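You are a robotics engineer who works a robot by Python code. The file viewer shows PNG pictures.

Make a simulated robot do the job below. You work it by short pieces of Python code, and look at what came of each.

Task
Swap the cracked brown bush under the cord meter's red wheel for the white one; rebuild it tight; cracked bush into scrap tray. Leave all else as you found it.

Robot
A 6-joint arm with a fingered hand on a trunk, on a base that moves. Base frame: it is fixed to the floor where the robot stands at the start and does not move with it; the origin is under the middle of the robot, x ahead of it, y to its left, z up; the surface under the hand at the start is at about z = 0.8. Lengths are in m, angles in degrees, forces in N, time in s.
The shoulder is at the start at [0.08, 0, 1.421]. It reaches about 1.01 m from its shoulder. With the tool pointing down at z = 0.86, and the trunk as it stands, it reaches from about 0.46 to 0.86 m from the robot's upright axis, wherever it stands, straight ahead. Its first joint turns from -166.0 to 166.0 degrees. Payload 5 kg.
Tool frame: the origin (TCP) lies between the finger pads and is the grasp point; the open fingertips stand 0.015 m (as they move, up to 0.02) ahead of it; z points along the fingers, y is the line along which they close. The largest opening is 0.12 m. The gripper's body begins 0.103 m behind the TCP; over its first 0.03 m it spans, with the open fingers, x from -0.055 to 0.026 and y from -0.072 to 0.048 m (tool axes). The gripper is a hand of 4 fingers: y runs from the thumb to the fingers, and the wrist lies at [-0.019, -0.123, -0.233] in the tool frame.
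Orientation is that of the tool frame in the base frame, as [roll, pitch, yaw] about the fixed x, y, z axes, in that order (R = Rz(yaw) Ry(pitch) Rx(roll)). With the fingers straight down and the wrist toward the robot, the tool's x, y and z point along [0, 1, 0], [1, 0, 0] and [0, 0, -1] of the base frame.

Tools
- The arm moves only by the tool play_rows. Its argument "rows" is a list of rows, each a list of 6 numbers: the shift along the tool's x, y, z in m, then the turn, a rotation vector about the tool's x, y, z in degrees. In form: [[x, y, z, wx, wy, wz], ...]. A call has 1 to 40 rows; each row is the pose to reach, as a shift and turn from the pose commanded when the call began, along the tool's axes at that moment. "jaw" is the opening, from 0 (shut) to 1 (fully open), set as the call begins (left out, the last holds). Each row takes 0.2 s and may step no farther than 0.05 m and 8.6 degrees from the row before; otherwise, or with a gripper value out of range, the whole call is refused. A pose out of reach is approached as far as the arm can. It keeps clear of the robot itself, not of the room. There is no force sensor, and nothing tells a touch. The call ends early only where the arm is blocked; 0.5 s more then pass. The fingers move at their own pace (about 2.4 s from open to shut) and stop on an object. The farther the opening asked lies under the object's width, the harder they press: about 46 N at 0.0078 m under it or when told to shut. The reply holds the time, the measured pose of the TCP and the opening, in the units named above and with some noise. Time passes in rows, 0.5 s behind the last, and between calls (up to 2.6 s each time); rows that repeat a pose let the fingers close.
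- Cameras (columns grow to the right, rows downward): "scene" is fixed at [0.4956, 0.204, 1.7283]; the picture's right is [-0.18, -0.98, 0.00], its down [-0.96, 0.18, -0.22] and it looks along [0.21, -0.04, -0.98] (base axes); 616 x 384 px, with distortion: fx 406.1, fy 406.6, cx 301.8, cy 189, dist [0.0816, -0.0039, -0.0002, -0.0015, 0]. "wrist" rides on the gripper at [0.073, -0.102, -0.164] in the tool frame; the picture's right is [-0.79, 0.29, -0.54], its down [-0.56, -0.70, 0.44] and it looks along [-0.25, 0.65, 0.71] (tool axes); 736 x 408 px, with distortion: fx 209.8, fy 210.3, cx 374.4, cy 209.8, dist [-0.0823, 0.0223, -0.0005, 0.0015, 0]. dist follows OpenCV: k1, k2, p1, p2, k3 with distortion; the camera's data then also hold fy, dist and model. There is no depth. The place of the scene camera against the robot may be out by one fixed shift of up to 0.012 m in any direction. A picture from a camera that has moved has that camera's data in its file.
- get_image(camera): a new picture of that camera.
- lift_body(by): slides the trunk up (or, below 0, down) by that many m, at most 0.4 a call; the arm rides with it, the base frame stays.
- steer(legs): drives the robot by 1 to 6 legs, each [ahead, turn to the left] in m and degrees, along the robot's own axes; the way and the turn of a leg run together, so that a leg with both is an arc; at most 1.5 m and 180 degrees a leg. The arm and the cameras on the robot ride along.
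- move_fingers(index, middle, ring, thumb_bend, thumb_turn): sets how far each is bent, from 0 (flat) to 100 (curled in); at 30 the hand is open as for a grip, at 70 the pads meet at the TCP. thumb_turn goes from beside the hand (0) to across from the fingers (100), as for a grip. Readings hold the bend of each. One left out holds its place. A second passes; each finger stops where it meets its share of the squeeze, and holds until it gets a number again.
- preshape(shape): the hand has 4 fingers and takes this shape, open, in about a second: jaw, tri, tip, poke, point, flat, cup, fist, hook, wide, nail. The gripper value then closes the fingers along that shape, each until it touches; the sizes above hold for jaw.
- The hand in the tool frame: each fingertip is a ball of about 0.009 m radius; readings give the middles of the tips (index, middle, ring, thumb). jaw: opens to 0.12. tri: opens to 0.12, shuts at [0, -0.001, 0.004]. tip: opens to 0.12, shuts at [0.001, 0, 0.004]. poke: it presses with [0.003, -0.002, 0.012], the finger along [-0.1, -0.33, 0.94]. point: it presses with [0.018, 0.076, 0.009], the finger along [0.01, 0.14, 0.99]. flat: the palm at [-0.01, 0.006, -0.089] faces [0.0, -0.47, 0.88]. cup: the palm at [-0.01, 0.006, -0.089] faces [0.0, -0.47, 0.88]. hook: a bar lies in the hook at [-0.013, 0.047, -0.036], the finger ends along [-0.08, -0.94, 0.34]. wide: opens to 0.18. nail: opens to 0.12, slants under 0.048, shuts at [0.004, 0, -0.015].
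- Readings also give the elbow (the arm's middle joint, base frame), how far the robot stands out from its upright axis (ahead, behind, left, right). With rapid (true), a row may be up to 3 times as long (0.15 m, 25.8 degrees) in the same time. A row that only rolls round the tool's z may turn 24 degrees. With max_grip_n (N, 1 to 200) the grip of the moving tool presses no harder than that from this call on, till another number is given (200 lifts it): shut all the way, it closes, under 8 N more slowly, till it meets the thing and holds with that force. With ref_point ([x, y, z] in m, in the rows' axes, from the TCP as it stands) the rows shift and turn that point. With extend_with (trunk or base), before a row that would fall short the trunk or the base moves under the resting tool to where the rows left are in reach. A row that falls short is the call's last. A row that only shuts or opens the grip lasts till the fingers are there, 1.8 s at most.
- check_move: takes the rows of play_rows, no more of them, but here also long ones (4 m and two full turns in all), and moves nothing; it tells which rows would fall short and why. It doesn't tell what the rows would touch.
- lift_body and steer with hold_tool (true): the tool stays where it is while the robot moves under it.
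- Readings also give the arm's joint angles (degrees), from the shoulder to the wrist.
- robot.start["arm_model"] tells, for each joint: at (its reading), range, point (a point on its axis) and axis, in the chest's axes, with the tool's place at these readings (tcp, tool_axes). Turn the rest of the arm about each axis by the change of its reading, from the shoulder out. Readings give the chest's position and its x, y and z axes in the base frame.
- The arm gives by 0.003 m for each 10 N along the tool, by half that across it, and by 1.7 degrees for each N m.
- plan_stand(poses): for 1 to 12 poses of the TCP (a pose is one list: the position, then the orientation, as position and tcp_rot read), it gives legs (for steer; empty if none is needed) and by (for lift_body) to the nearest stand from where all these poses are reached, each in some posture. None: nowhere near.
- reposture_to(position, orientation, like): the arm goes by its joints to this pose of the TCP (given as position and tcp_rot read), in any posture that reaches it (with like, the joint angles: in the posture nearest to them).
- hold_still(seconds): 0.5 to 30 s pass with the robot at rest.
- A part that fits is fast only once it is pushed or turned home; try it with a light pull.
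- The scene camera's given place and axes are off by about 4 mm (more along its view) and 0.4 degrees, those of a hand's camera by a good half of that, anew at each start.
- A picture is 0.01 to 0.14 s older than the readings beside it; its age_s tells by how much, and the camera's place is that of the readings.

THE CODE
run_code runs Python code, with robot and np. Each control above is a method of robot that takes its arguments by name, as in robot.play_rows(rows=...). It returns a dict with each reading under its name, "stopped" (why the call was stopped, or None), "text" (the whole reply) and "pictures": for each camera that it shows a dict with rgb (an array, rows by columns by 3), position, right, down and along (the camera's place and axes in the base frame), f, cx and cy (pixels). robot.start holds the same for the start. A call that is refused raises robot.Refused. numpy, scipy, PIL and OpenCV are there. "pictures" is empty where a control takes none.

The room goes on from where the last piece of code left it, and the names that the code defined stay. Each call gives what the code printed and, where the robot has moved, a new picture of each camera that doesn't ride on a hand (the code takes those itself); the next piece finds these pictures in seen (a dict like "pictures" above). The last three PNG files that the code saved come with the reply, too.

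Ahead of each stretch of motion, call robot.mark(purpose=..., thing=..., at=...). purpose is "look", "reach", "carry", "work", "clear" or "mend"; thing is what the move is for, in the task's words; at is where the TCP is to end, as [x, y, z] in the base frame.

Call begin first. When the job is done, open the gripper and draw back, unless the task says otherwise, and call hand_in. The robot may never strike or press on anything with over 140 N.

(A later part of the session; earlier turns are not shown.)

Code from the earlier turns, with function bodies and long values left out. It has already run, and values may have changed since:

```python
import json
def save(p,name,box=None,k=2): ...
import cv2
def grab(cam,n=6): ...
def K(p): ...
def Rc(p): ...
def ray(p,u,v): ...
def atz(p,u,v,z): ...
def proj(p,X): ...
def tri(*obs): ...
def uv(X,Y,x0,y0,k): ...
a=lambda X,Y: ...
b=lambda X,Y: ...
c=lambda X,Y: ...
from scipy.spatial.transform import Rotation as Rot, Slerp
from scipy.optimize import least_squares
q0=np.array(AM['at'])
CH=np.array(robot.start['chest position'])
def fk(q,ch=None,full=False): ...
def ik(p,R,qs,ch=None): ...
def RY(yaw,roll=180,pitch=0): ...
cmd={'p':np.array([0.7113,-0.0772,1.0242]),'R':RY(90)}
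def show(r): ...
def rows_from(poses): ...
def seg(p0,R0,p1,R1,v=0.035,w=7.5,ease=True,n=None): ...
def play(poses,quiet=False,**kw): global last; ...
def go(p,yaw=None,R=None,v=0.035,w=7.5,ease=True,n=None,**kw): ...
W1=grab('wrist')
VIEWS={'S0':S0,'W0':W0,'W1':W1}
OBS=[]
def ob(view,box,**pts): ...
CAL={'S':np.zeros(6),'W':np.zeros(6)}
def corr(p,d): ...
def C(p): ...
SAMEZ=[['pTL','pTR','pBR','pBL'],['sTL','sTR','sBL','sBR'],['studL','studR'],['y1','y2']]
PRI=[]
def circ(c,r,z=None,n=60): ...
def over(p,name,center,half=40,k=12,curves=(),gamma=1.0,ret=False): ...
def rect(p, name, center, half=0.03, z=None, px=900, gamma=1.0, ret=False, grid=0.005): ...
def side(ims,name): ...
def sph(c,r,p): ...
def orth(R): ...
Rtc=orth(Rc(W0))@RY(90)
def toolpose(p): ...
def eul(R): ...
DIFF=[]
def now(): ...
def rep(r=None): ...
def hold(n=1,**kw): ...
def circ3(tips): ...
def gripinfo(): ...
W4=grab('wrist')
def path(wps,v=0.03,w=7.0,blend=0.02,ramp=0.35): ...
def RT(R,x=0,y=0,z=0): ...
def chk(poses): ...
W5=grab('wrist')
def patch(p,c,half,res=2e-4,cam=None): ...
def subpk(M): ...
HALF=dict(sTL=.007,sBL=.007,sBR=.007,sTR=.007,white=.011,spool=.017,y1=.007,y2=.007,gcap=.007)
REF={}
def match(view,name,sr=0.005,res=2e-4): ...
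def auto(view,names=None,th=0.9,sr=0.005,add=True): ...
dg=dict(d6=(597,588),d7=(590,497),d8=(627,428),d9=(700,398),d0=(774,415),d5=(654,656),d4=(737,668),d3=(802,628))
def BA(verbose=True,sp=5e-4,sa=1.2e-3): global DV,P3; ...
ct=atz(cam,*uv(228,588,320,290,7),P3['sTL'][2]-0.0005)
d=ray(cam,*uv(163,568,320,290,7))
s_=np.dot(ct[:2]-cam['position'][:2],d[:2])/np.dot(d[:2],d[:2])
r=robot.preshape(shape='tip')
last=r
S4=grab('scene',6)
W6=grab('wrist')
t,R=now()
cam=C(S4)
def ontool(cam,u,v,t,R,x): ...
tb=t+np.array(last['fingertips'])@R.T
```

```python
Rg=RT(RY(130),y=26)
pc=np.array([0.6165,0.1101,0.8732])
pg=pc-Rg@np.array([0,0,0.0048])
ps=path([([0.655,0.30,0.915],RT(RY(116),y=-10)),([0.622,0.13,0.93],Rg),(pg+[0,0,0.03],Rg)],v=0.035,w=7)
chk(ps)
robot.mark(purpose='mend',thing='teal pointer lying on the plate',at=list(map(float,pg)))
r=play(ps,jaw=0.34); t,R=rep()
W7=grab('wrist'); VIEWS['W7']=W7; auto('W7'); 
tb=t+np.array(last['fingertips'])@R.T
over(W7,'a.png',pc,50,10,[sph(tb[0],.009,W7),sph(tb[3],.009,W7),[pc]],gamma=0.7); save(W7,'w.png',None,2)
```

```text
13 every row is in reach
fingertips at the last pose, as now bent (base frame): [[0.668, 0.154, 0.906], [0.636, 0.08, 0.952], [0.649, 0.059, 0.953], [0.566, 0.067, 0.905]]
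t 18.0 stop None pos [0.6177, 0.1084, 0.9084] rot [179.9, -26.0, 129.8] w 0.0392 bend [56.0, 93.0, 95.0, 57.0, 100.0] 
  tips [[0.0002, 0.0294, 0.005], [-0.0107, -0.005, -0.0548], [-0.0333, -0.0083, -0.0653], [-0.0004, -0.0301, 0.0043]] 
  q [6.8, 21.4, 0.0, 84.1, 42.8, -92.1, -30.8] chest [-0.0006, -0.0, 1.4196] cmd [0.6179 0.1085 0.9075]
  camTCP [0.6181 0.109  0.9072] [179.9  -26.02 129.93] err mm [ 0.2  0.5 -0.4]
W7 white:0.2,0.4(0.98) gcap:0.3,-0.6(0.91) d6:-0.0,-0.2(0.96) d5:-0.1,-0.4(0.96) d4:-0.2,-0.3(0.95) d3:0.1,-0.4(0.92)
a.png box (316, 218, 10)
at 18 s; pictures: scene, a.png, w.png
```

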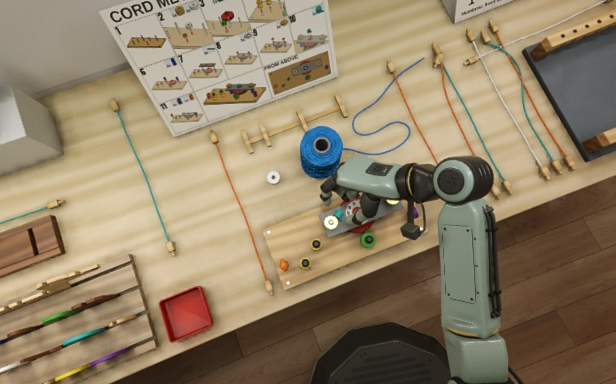

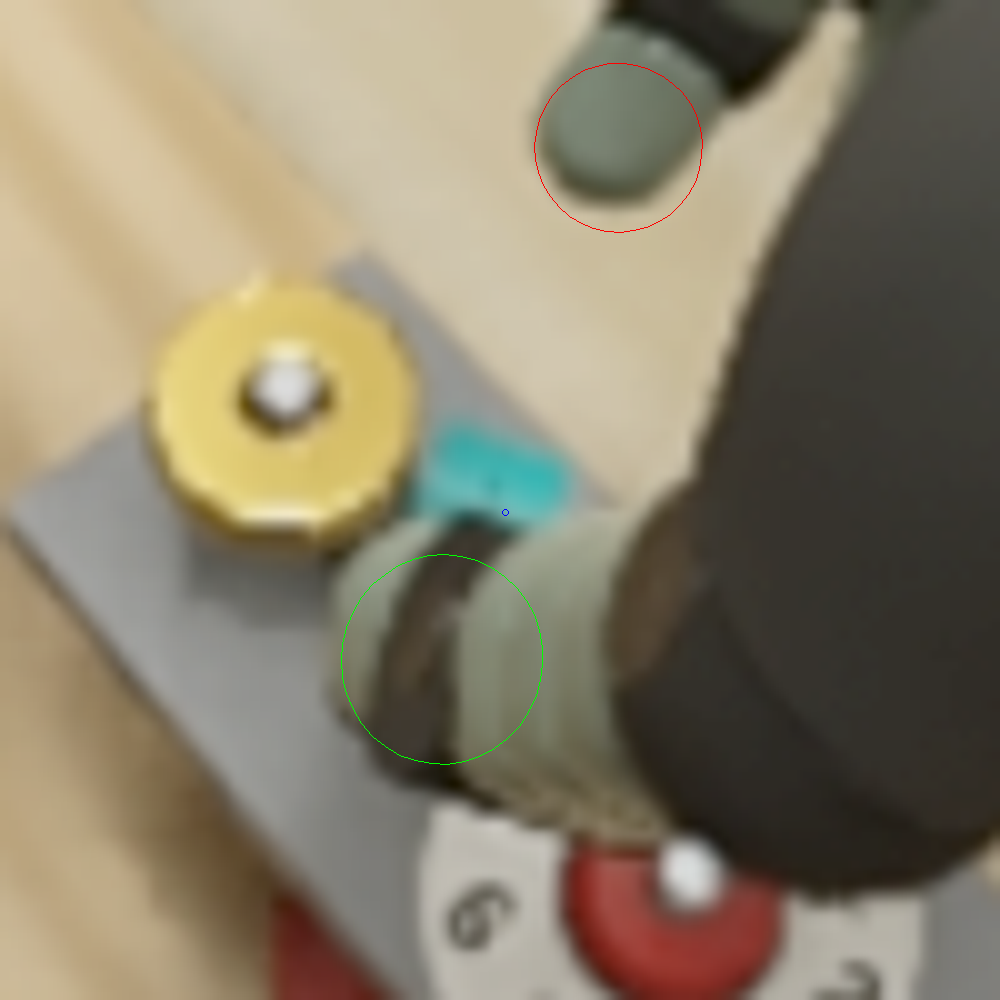

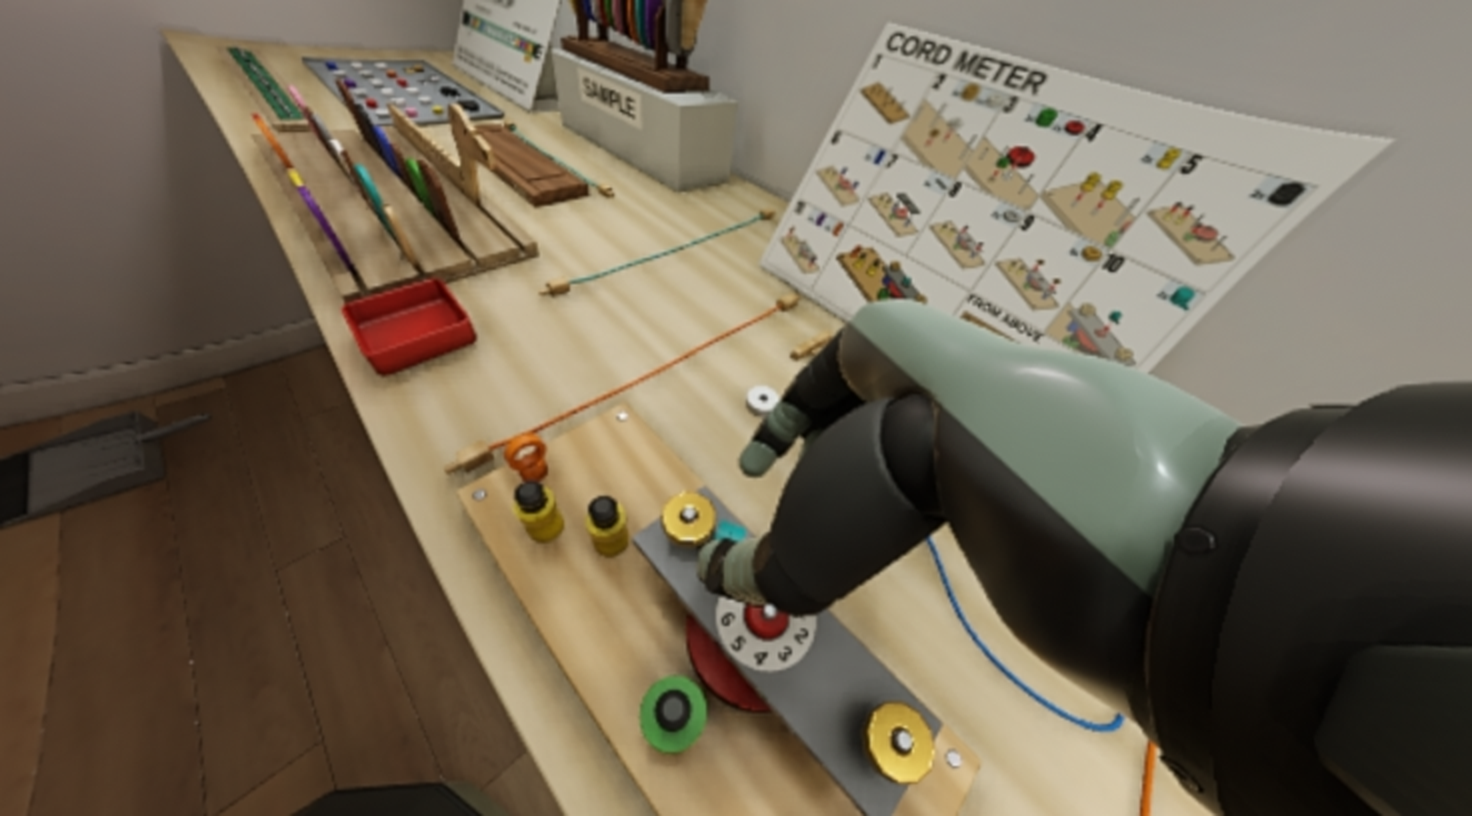

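```python
ob('W7',(316,218,10),studL=(286,385),shaft=(690,873),pTL=(366,246),pBL=(2,512))
ob('W7',(0,0,2),studR=(903,740),sTL=(621.5,415.5),sBL=(479,494.5),sTR=(954,759))
ob('W4',(295,203,9),studL=(108,262),shaft=(524,565),pTL=(60,92))
ob('S0',(0,0,1))
u_=uv(829,433,321,192,22); OBS.append(('S0','shaft',*u_))
OBS[:]=[o for o in OBS if not(o[0]=='W1' and o[1]=='pBR')]
BA()
S5=grab('scene',6); rect(S5,'b.png',[0.6155,0.111,0.872],0.025,px=600,grid=0.005)
def cyl(c,ax,r,h):
    ax=np.array(ax,float);ax/=np.linalg.norm(ax);e1=np.cross(ax,[0,0,1]) if abs(ax[2])<.9 else np.cross(ax,[1,0,0]);e1/=np.linalg.norm(e1);e2=np.cross(ax,e1);t_=np.linspace(0,2*np.pi,40)
    ring=r*(np.outer(np.cos(t_),e1)+np.outer(np.sin(t_),e2)); return [c-ax*h/2+ring,c+ax*h/2+ring]
over(W7,'a.png',pc,25,16,cyl(np.array([0.6158,0.111,0.8722]),[.64,-.77,0],.009,.015),gamma=0.8)
```

```text
cal {'S': array([-0.0005, -0.0028,  0.0092,  0.0048,  0.0071, -0.0009]), 'W': array([ 0.0019,  0.0006,  0.0002, -0.0023,  0.0007,  0.0002])} sdW [1.2 1.5 0.9 2.  1.9 1.6] mount shift in tool mm [-1.9  0.3 -0.6]
gcap [0.5539 0.0563 0.8612] [1.3 0.9 1.3]
pBL [0.572  0.1406 0.8631] [1.3 1.  1.3]
pBR [ 0.606  -0.029   0.8634] [1.4 0.9 1.3]
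pTL [0.6243 0.1507 0.8633] [1.3 1.  1.2]
pTR [ 0.6574 -0.018   0.8633] [1.4 1.  1.3]
ptr [0.6133 0.0682 0.8805] [1.3 0.9 1.3]
sBL [0.4975 0.2412 0.8159] [1.2 1.1 1.2]
sBR [ 0.5584 -0.068   0.8158] [1.4 0.9 1.2]
sTL [0.6132 0.2649 0.8159] [1.3 1.2 1.2]
sTR [ 0.6738 -0.0452  0.8159] [1.5 1.  1.2]
shaft [0.6137 0.0679 0.8723] [1.4 0.9 1.5]
spool [0.7566 0.1206 0.9196] [1.5 1.1 1.4]
studL [0.601  0.1299 0.883 ] [1.3 1.  1.3]
studR [ 0.6281 -0.0075  0.8829] [1.4 0.9 1.3]
white [0.7365 0.2339 0.811 ] [1.5 1.3 1.2]
y1 [0.5654 0.1671 0.8592] [1.3 1.  1.6]
y2 [0.5311 0.1978 0.8592] [1.3 1.1 1.6]
S0 [-0. -0.  0.  0.  0. -0.]; W0 [ 0.1  0.  -0.2 -0.1  0.4  0.9]; W1 [ 0.2 -0.2  0.  -0.4 -0.1 -0.6]; W2 [ 0.2  0.5 -0.5  0.5  0.7  0.2]; W4 [-0.4 -0.1  0.4 -0.3 -0.6 -0.7]; W5 [-0.   0.   0.1 -0.   0.2 -0. ]; W7 [ 0.  -0.1  0.2  0.1 -0.5  0.2]; {('W7', 'gcap'): array([-0.7, -0.2])}
a.png box (340, 243, 16)
at 18 s; pictures: b.png, a.png
```

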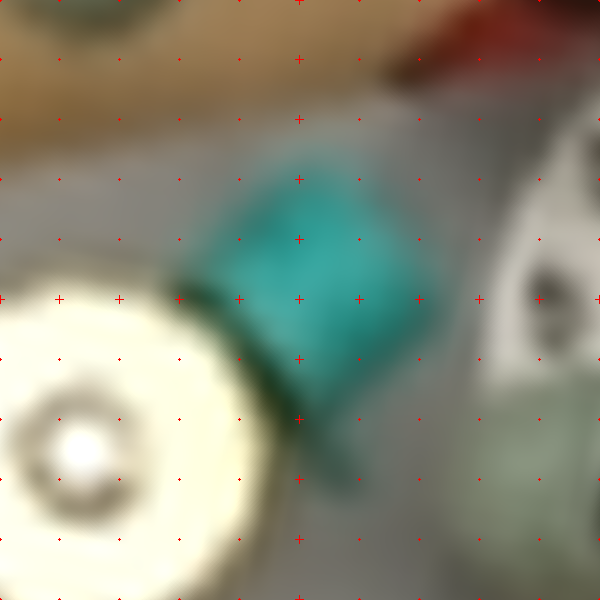

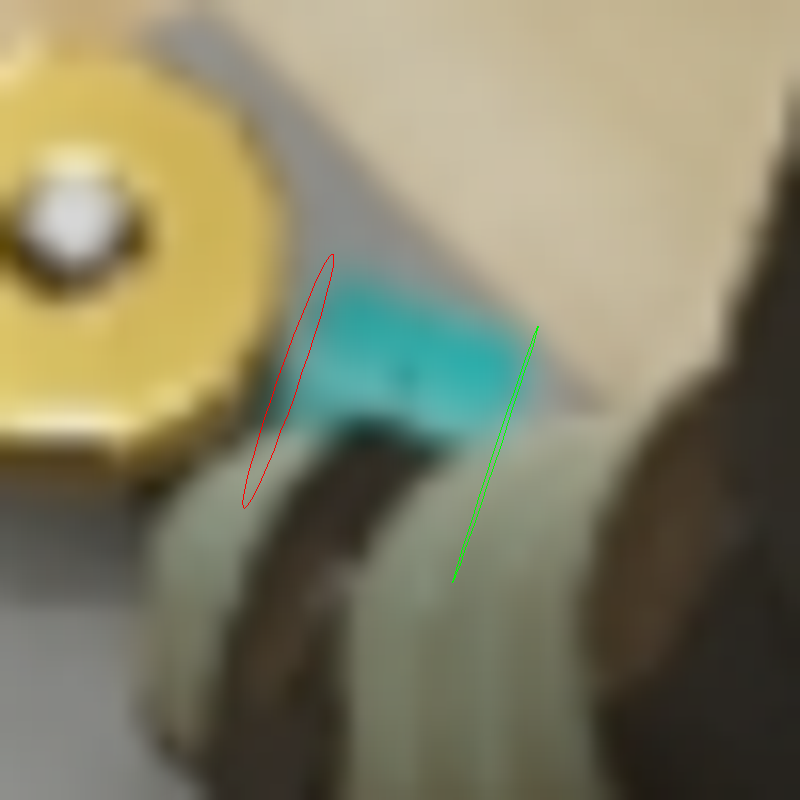

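```python
pc=np.array([0.6166,0.1093,0.8731]); pg=pc-Rg@np.array([0,0,0.0047])
r=go(pg,R=Rg,v=0.012); t,R=rep(); print(t+np.array(last['fingertips'])@R.T)
W8=grab('wrist',3)
r=hold(1,jaw=0.0,max_grip_n=6); t,R=rep(); tb=t+np.array(last['fingertips'])@R.T; print(tb)
W9=grab('wrist',3); S6=grab('scene',4)
side([over(W8,'',pc,35,9,[[pc]],gamma=0.7,ret=True),over(W9,'',pc,35,9,[sph(tb[0],.009,W9),sph(tb[3],.009,W9)],gamma=0.7,ret=True),over(S6,'',pc,21,15,[],gamma=0.7,ret=True)],'a.png')
```

```text
t 19.2 stop None pos [0.618, 0.1064, 0.88] rot [-180.0, -25.8, 129.8] w 0.0405 bend [56.0, 93.0, 95.0, 57.0, 100.0] 
  tips [[0.0013, 0.0297, 0.0049], [-0.0109, -0.0044, -0.0554], [-0.0333, -0.0083, -0.0653], [0.0001, -0.031, 0.0042]] 
  q [6.8, 21.2, 0.0, 79.6, 42.6, -88.8, -34.0] chest [-0.0008, 0.0003, 1.421] cmd [0.6179 0.1077 0.8773]
  camTCP [0.6193 0.1083 0.878 ] [-179.75  -25.72  129.73] err mm [1.4 0.5 0.6]
[[0.64   0.1298 0.874 ]
 [0.6378 0.0796 0.9232]
 [0.6504 0.0583 0.9224]
 [0.5943 0.0899 0.8744]]
t 23.4 stop None pos [0.6196, 0.106, 0.8802] rot [179.9, -25.7, 129.7] w 0.0004 bend [64.0, 93.0, 95.0, 68.0, 100.0] 
  tips [[0.0023, 0.0104, 0.0055], [-0.0109, -0.0042, -0.055], [-0.0333, -0.0083, -0.0653], [-0.0018, -0.014, 0.0043]] 
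  q [6.9, 21.2, 0.0, 79.8, 42.6, -88.7, -34.0] chest [-0.0007, 0.0003, 1.4209] cmd [0.6179 0.1077 0.8773]
  camTCP [0.6192 0.1081 0.8793] [180.   -25.73 129.67] err mm [1.3 0.4 1.9]
[[0.6244 0.1182 0.8753]
 [0.6375 0.0795 0.9241]
 [0.6501 0.0579 0.9236]
 [0.6083 0.0994 0.8746]]
 box (332, 221, 9)
 box (332, 221, 9)
 box (317, 192, 15)
at 24 s; pictures: scene, a.png
```

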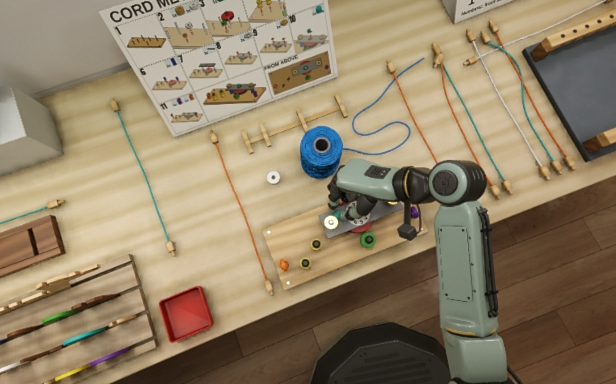

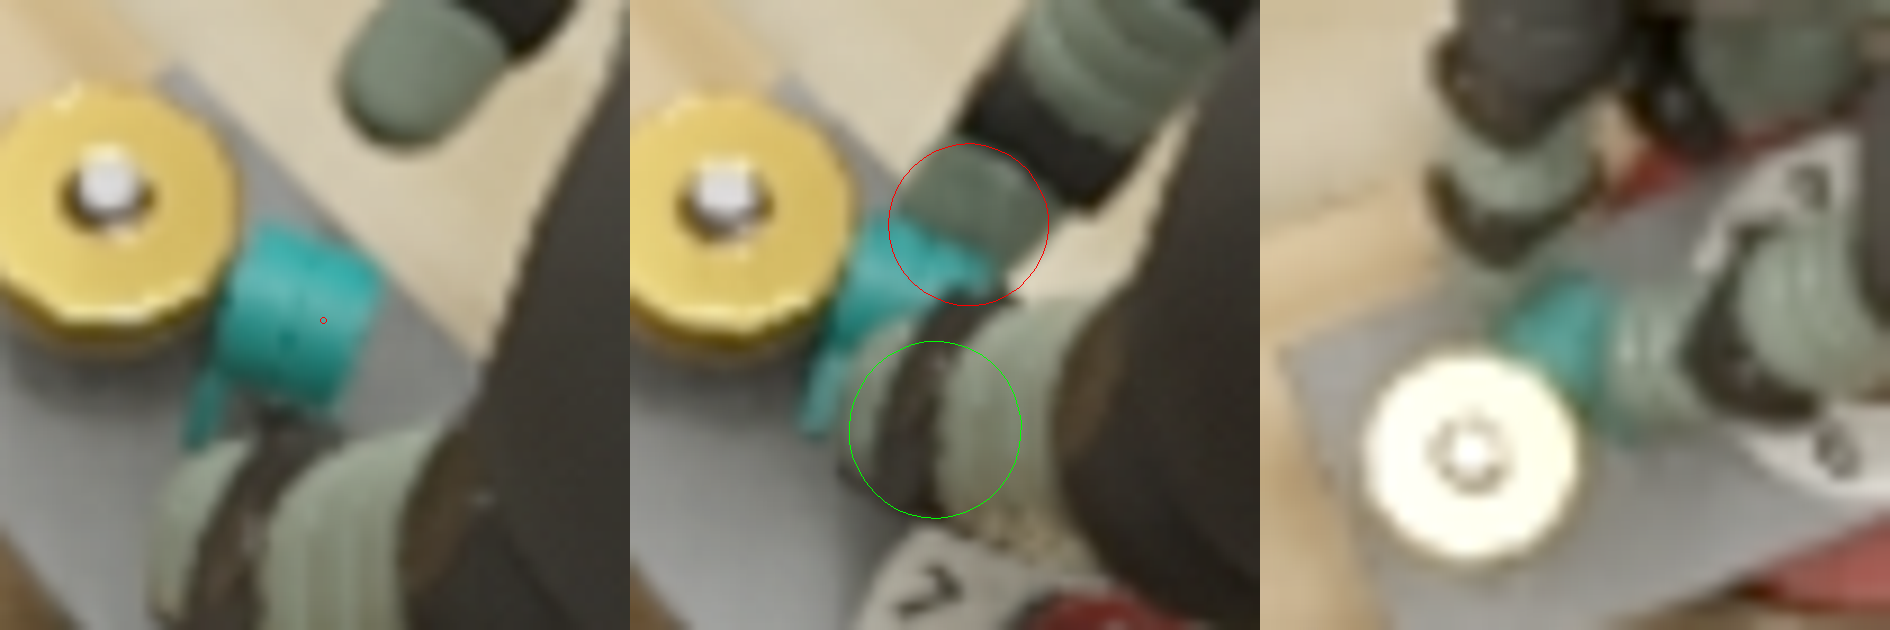

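```python
r=go(cmd['p']+[0.002,-0.002,0.022],v=0.008); t,R=rep(); tb=t+np.array(last['fingertips'])@R.T; print(tb)
W10=grab('wrist',3); S7=grab('scene',4); m=(tb[0]+tb[3])/2
side([over(W10,'',m,35,11,[sph(tb[0],.009,W10),sph(tb[3],.009,W10)],gamma=0.7,ret=True),over(S7,'',m,24,16,[],gamma=0.7,ret=True)],'a.png')
```

```text
t 24.8 stop None pos [0.6205, 0.1063, 0.9005] rot [-179.9, -25.9, 129.7] w 0.0004 bend [66.0, 100.0, 100.0, 68.0, 100.0] 
  tips [[0.0023, 0.0082, 0.0059], [-0.0105, -0.0042, -0.0678], [-0.0329, -0.0061, -0.0758], [-0.0018, -0.014, 0.0043]] 
  q [7.0, 21.7, 0.0, 82.3, 42.6, -91.1, -32.0] chest [-0.0004, 0.0008, 1.4209] cmd [0.6199 0.1057 0.8993]
  camTCP [0.6207 0.108  0.8992] [-179.94  -25.78  129.8 ] err mm [ 0.8  2.3 -0.1]
[[0.6241 0.1168 0.8949]
 [0.6425 0.0754 0.9557]
 [0.6562 0.0561 0.9531]
 [0.6098 0.0992 0.8945]]
 box (331, 222, 11)
 box (315, 187, 16)
at 25 s; pictures: scene, a.png
```

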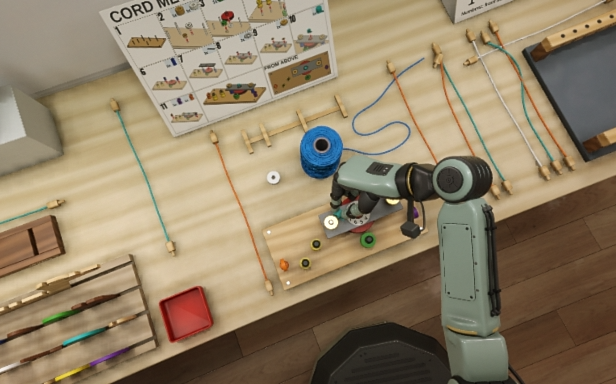

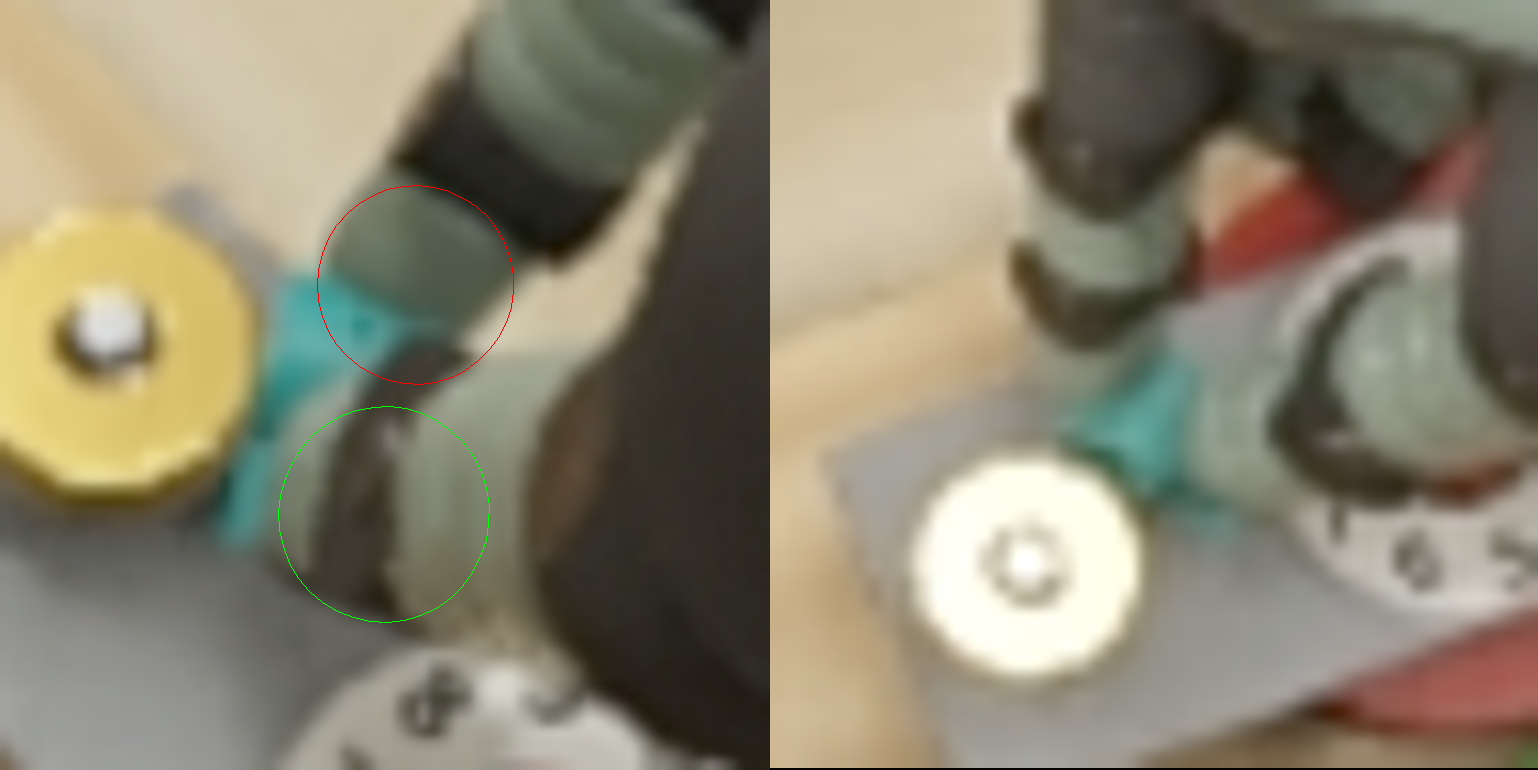

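```python
ZT=0.8028
t9,R9=toolpose(W9); ct=R9.T@(np.array([0.6162,0.1103,0.8720])-t9)+[0,-0.001,0]; at_=R9.T@np.array([.64,-.77,0]); print(ct,at_)
Rp=RT(RY(110),y=-48); print('axis then',Rp@at_)
pp=np.array([0.688,0.275,ZT+0.0098])-Rp@ct; print(pp, (pp+np.array(last['fingertips'])@Rp.T))
ps=path([([0.632,0.15,0.915],RT(RY(126),y=12)),([0.675,0.26,0.885],RT(RY(112),y=-40)),(pp+[0,0,0.012],Rp)],v=0.025,w=6)
chk(ps)
q=np.array(last['joint angles'])
for p_,R_ in ps[::3]+ps[-1:]: q,e=ik(p_,R_,q); print(np.round(q),round(e,4))
```

```text
[ 0.0001 -0.0019  0.0081] [-0.902   0.001  -0.4347]
axis then [ 0.0969 -0.2633  0.9611]
[0.6878 0.2813 0.8181] [[0.6965 0.2814 0.8125]
 [0.669  0.3206 0.8713]
 [0.6703 0.3114 0.8933]
 [0.6761 0.2723 0.8166]]
17 every row is in reach
fingertips at the last pose, as now bent (base frame): [[0.695, 0.282, 0.824], [0.669, 0.32, 0.885], [0.669, 0.313, 0.907], [0.674, 0.273, 0.829]]
[  6.  21.   0.  84.  41. -90. -31.] 0.0
[ -3.  18.   0.  94.  27. -85. -25.] 0.0
[-15.  17.   0.  96.   5. -78. -17.] 0.0
[-28.  19.   0.  90. -19. -73.  -7.] 0.0
[-38.  24.   0.  74. -43. -70.   7.] 0.0
[-41.  32.   0.  50. -57. -65.  22.] 0.0
[-42.  34.   0.  45. -59. -64.  25.] 0.0
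at 25 s; pictures: scene
```

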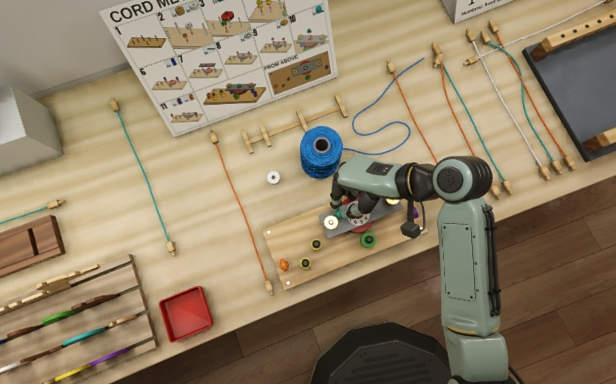

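```python
robot.mark(purpose='carry',thing='teal pointer to the table, upright',at=list(map(float,pp)))
r=play(ps); t,R=rep(); tb=t+np.array(last['fingertips'])@R.T; print(tb)
W11=grab('wrist',3); S8=grab('scene',4); m=t+R@ct
side([over(W11,'',m,35,11,cyl(m,R@at_,.0084,.0145),gamma=0.7,ret=True),over(S8,'',m,24,16,cyl(m,R@at_,.0084,.0145),gamma=0.7,ret=True)],'a.png'); save(W11,'w.png',None,1.5)
```

```text
t 28.7 stop None pos [0.6875, 0.2825, 0.831] rot [-179.8, 48.2, 110.1] w 0.0004 bend [70.0, 100.0, 100.0, 69.0, 100.0] 
  tips [[0.0044, 0.0041, 0.0046], [-0.0121, -0.0031, -0.0702], [-0.0333, -0.0052, -0.0766], [0.0005, -0.0103, 0.0034]] 
  q [-41.9, 34.4, 0.0, 44.3, -59.5, -64.3, 25.6] chest [-0.0005, -0.0004, 1.4204] cmd [0.6878 0.2813 0.8301]
  camTCP [0.6876 0.2846 0.8302] [-179.72   48.15  110.17] err mm [-0.2  3.4  0.1]
[[0.6916 0.2856 0.8239]
 [0.6698 0.3252 0.8861]
 [0.6711 0.3157 0.9062]
 [0.6787 0.2791 0.8276]]
 box (330, 222, 11)
 box (232, 175, 16)
at 29 s; pictures: scene, a.png, w.png
```

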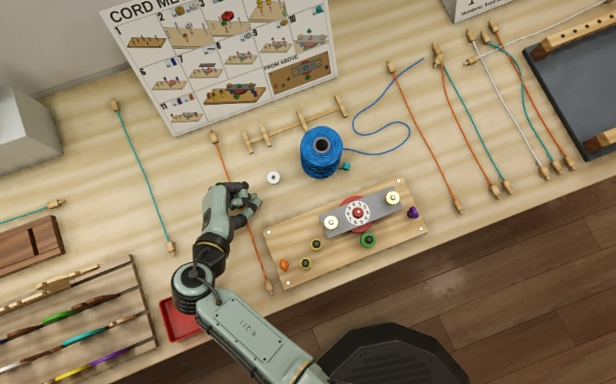

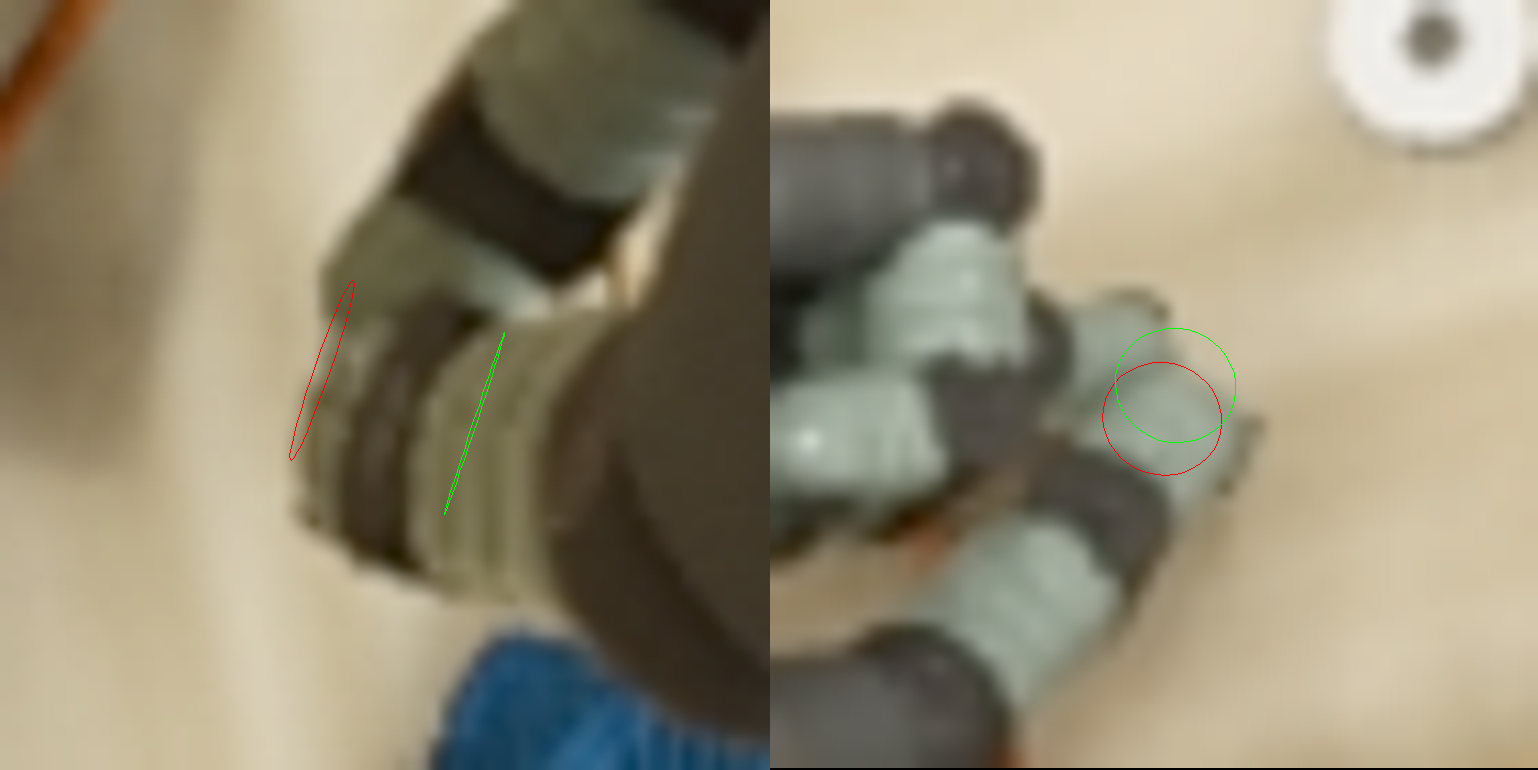

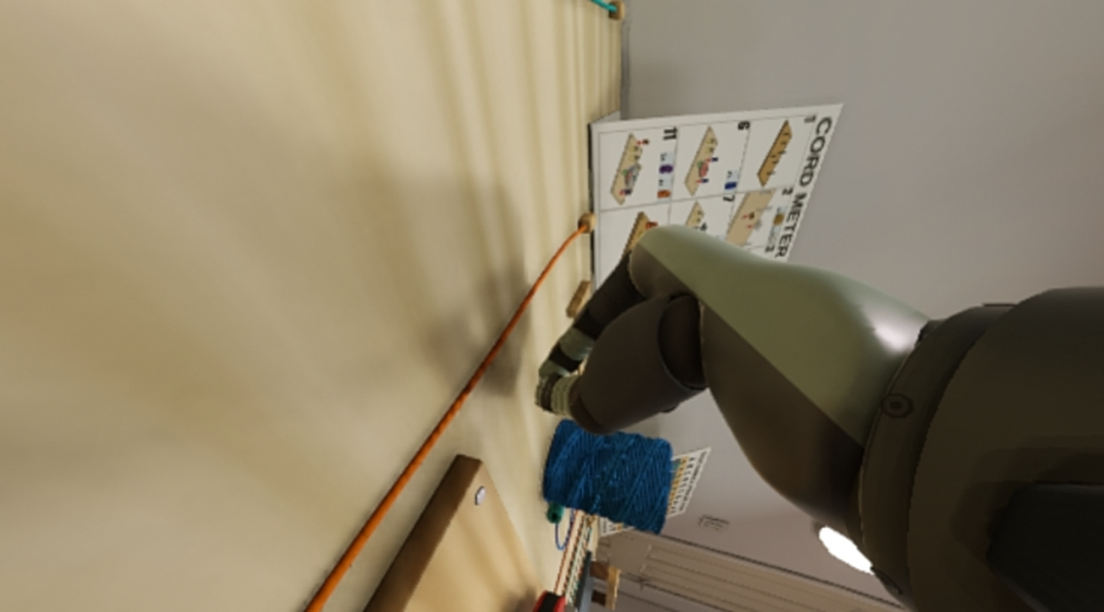

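```python
S8=grab('scene',10); W11=grab('wrist',8)
pz=atz(C(S8),346,166,ZT+0.0085); print(pz)
side([rect(S8,'',pz,0.06,px=800,grid=0.01,ret=True),rect(S8,'',pz,0.025,px=800,grid=0.005,ret=True)],'a.png')
over(W11,'b.png',pz,25,16,[[pz]],gamma=0.6)
```

```text
[0.7304 0.063  0.8113]
b.png box (347, 317, 16)
at 29 s; pictures: a.png, b.png
```

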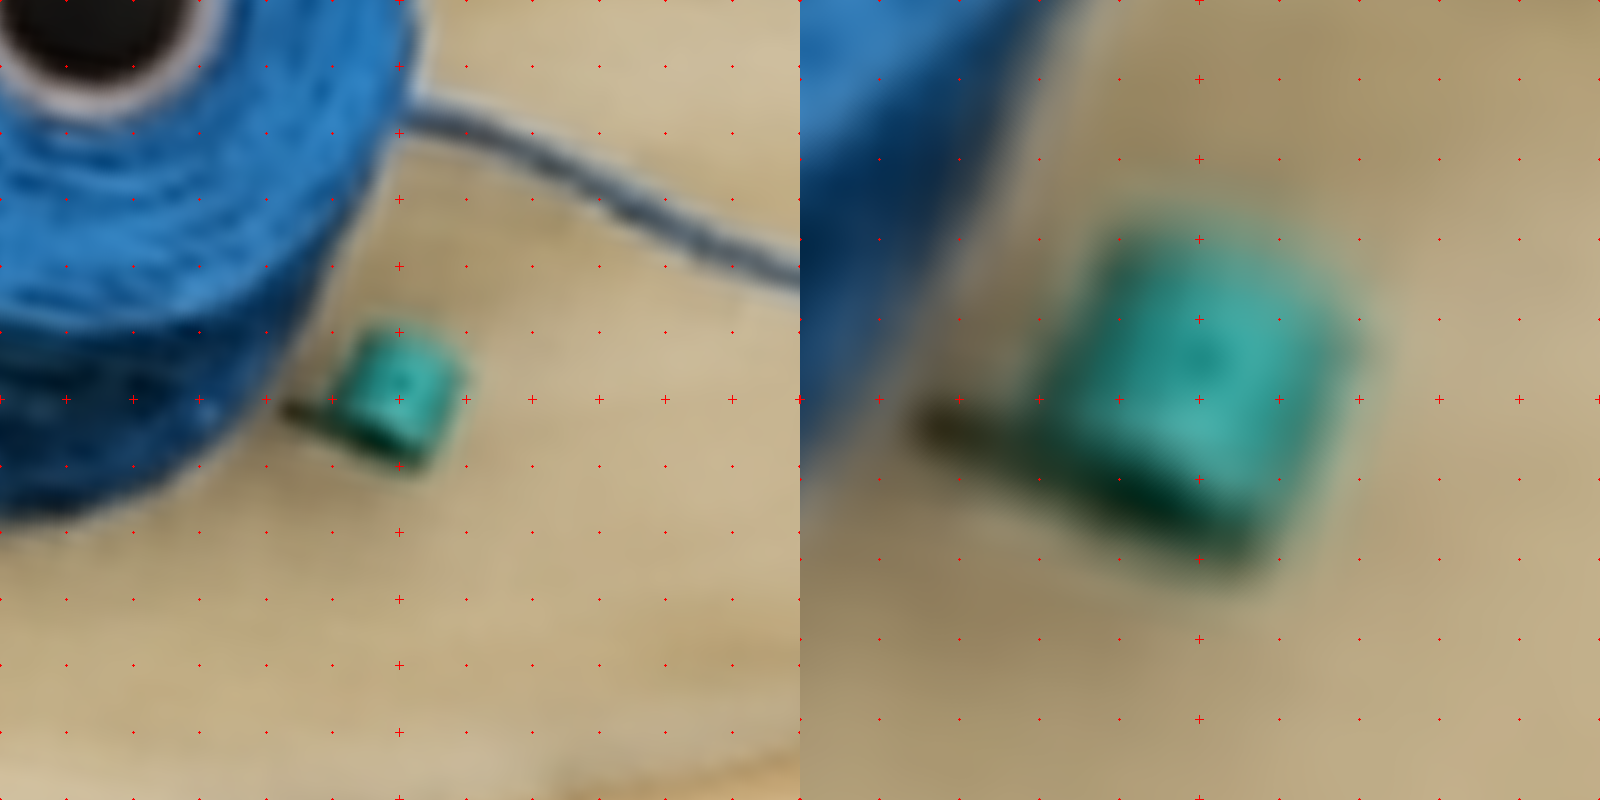

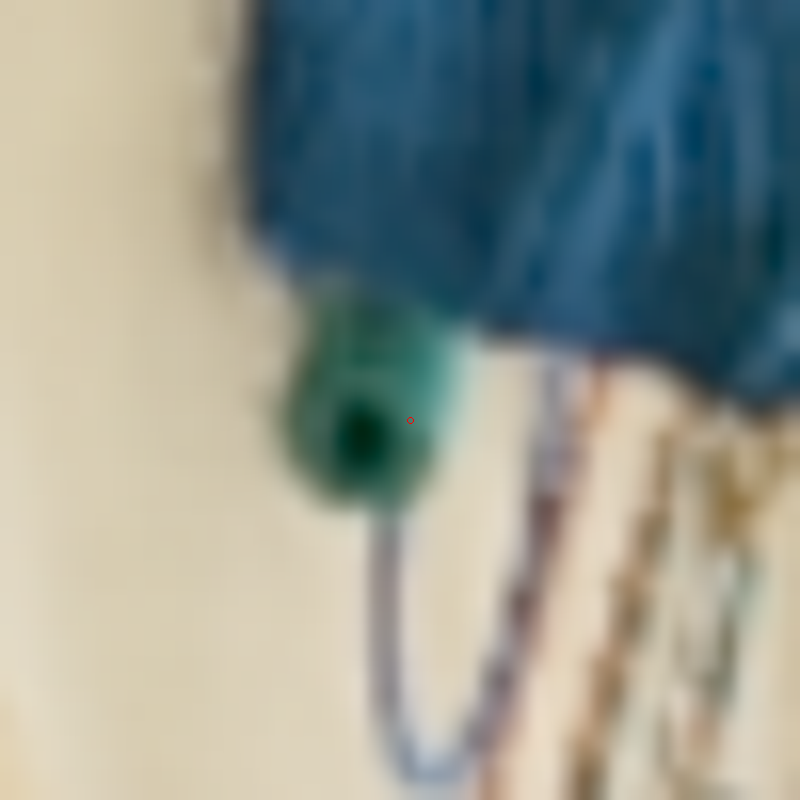

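```python
print(np.round(np.array(DIFF)*[1e3,1e3,1e3,1,1,1],2))
for P in ([0.601,0.13,0.878],[0.628,-0.0075,0.878]):
  for dz in (0,0.06,0.12):
    out=[]
    for sgn in (1,-1):
        q=q0.copy(); best=None
        for d in range(0,220,5):
            q,e=ik(np.array(P),RY(95+sgn*d),q,CH+[0,0,dz])
            if e>0.0005 or q[3]<15: break
            best=(95+sgn*d,np.round(q))
        out.append(best)
    print(P,dz,out)
```

```text
[[-0.52 -1.66 -0.12 -0.14  0.2   0.12]
 [-0.06 -0.85 -0.54 -0.12  0.13  0.08]
 [-1.49 -0.18  0.36  0.04  0.12 -0.01]
 [ 0.38 -0.66 -1.2  -0.06 -0.02  0.12]
 [ 0.35 -2.21 -2.07 -0.22  0.08 -0.06]
 [-1.26 -1.07 -1.63 -0.09 -0.03 -0.02]
 [-0.48 -1.28 -1.69  0.    0.12  0.09]
 [-1.89 -0.86  0.96 -0.03 -0.05  0.05]]
[0.601, 0.13, 0.878] 0 [(220, array([  -4.,   37.,    0.,   58.,   33., -115., -117.])), (5, array([ -27.,   26.,    0.,   77.,  -38., -114.,  100.]))]
[0.601, 0.13, 0.878] 0.06 [(250, array([  -9.,   52.,    0.,   19.,   18., -103., -152.])), (-60, array([ -19.,   52.,    0.,   19.,   -7., -107.,  169.]))]
[0.601, 0.13, 0.878] 0.12 [(215, array([  -4.,   43.,    0.,   26.,   31.,  -90., -127.])), (-25, array([-24.,  43.,   0.,  26., -23., -98., 142.]))]
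[0.628, -0.0075, 0.878] 0 [(210, array([   9.,   41.,    0.,   52.,   31., -114., -122.])), (-15, array([ -12.,   29.,    0.,   72.,  -36., -115.,  105.]))]
[0.628, -0.0075, 0.878] 0.06 [(220, array([   8.,   49.,    0.,   25.,   24., -102., -139.])), (-60, array([  -6.,   50.,    0.,   24.,  -15., -107.,  156.]))]
[0.628, -0.0075, 0.878] 0.12 [(195, array([  11.,   44.,    0.,   24.,   33.,  -87., -124.])), (-35, array([-10.,  45.,   0.,  23., -25., -95., 139.]))]
at 29 s; pictures: none, as the robot has not moved
```

```python
cmd['p']=cmd['p']+[0,0.0013,-0.0002]
robot.mark(purpose='reach',thing='left brass thumb nut',at=[0.601,0.130,0.878])
r=robot.lift_body(by=0.05); last=r; cmd['p']=cmd['p']+[0,0,0.05]; show(r); rep()
r=robot.preshape(shape='tri'); last=r
SL=np.array([0.601,0.1299])
ps=path([([0.655,0.23,0.925],RT(RY(60),y=-22)),([0.608,0.14,0.925],RY(-10)),([*SL,0.905],RY(-25))],v=0.03,w=7.8)
chk(ps)
r=play(ps,jaw=0.31); t,R=rep()
W12=grab('wrist'); VIEWS['W12']=W12; auto('W12'); save(W12,'w.png',None,2)
```

```text
t 29.9 stop None pos [0.6867, 0.2822, 0.8802] rot [-179.9, 48.1, 110.1] w 0.0004 bend [70.0, 100.0, 100.0, 69.0, 100.0] 
  tips [[0.0044, 0.0041, 0.0046], [-0.0121, -0.0031, -0.0702], [-0.0333, -0.0052, -0.0766], [0.0005, -0.0103, 0.0034]] 
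  q [-41.8, 34.2, 0.0, 44.7, -59.2, -64.3, 25.3] chest [0.0, 0.0012, 1.4693] cmd [0.6878 0.2826 0.8799]
  camTCP [0.6886 0.2838 0.8795] [-179.62   48.08  110.28] err mm [ 0.8  1.2 -0.4]
22 would fall short: row 18, 19, 20, 21, 22 (row 18: joint 5 at its end (1 is at the shoulder); short by 0.009 m and 6.0 degrees; the last pose is in reach with the trunk moved by 0.05 m; with extend_with the robot looks for a place from which the rows are in reach)
fingertips at the last pose, as now bent (base frame): [[0.581, 0.062, 0.902], [0.561, 0.072, 0.901], [0.574, 0.151, 0.972], [0.63, 0.19
t 35.3 stop None pos [0.6145, 0.1518, 0.9233] rot [178.5, 2.4, -1.5] w 0.035 bend [58.0, 58.0, 95.0, 58.0, 100.0] 
  tips [[0.0111, 0.0269, 0.0053], [-0.011, 0.0269, 0.005], [-0.0325, -0.0084, -0.0653], [-0.0002, -0.0292, 0.0041]] 
  q [-28.0, 33.1, 0.0, 64.0, -35.7, -115.3, 108.3] chest [-0.0003, 0.0013, 1.4692] cmd [0.601  0.1299 0.905 ]
  camTCP [0.6146 0.1523 0.9225] [178.53   2.38  -1.38] err mm [13.6 22.4 17.5]
W12 white:-3.3,-3.7(0.96) spool:-2.9,-2.8(0.93)
at 35 s; pictures: scene, w.png
```

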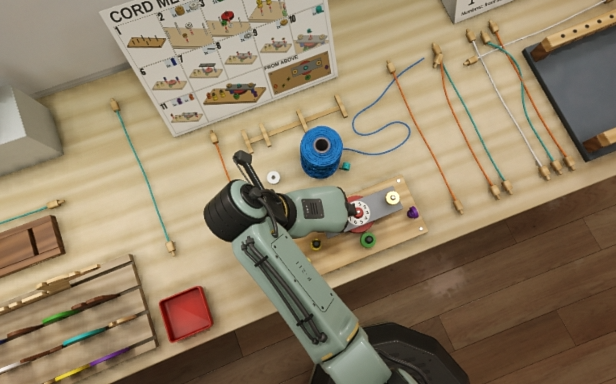

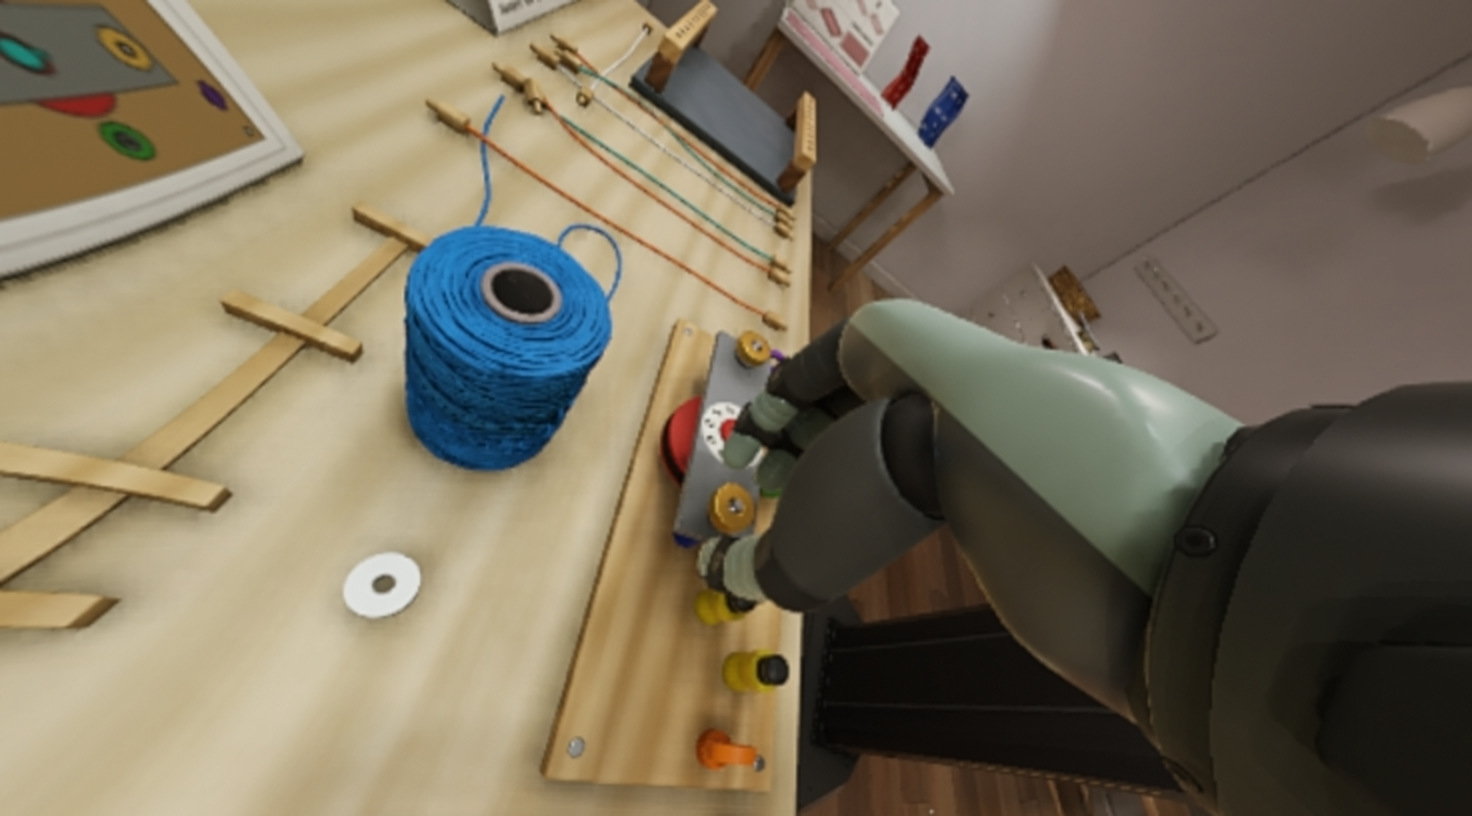

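```python
print(last['text'])
import re
def cm_tips(row):
    tx=robot.check_move(rows=[row])['text']; m=re.search(r'\(base frame\): (\[\[.*?\]\])',tx); return np.array(json.loads(m.group(1)))
def sync(apply=True,n=24):
    rng=np.random.default_rng(1); tips=np.array(last['fingertips']); A=[];B=[]
    for i in range(n):
        sh=rng.uniform(-0.15,0.15,3); 
        tb=cm_tips([*map(float,sh),0,0,0]); A+=list(tips+sh);B+=list(tb)
    A=np.array(A);B=np.array(B); R_,_=Rot.align_vectors(B-B.mean(0),A-A.mean(0)); R_=R_.as_matrix(); p_=B.mean(0)-R_@A.mean(0)
    print('sync',p_,eul(R_),'rms',np.std(B-(A@R_.T+p_)))
    if apply: cmd['p'],cmd['R']=p_,R_
    return p_,R_
p_,R_=sync(); print('row18',ps[17][0],eul(ps[17][1]))
save(W12,'w.png',(320,150,410,290),8); save(W12,'w2.png',(160,260,410,408),6)
```

```text
clock: 35.3
position: [0.6145, 0.1518, 0.9233]
tcp_rot: [178.5, 2.4, -1.5]
gripper_width: 0.035
shape: tri
bend: [58.0, 58.0, 95.0, 58.0, 100.0]
fingertips: [[0.0111, 0.0269, 0.0053], [-0.011, 0.0269, 0.005], [-0.0325, -0.0084, -0.0653], [-0.0002, -0.0292, 0.0041]]
joint angles: [-28.0, 33.1, 0.0, 64.0, -35.7, -115.3, 108.3]
elbow: [0.3062, 0.1209, 1.1488]
out of reach, approached as far as the arm can: row 18 (row 18: joint 5 at its end (1 is at the shoulder); short by 0.006 m and 4.0 degrees)
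joints allow a turn about the tool's z of: [0.0, -250.0]
trunk travel left (down, up): [-0.75, 0.09]
robot x, y, heading: [-0.0026, 0.0026, -0.1]
stands out: [0.715, 0.296, 0.343, 0.338]
chest position: [-0.0003, 0.0013, 1.4692]
chest axes: [[1.0, 0.0, 0.0001], [0.0, 1.0, -0.0003], [-0.0001, 0.0003, 1.0]]
sync [0.6145 0.1502 0.9241] [178.5853   2.2027  -1.6108] rms 0.000358801919634817
row18 [0.6112 0.1462 0.925 ] [179.1298   1.3594  -5.246 ]
at 35 s; pictures: scene, w.png, w2.png
```

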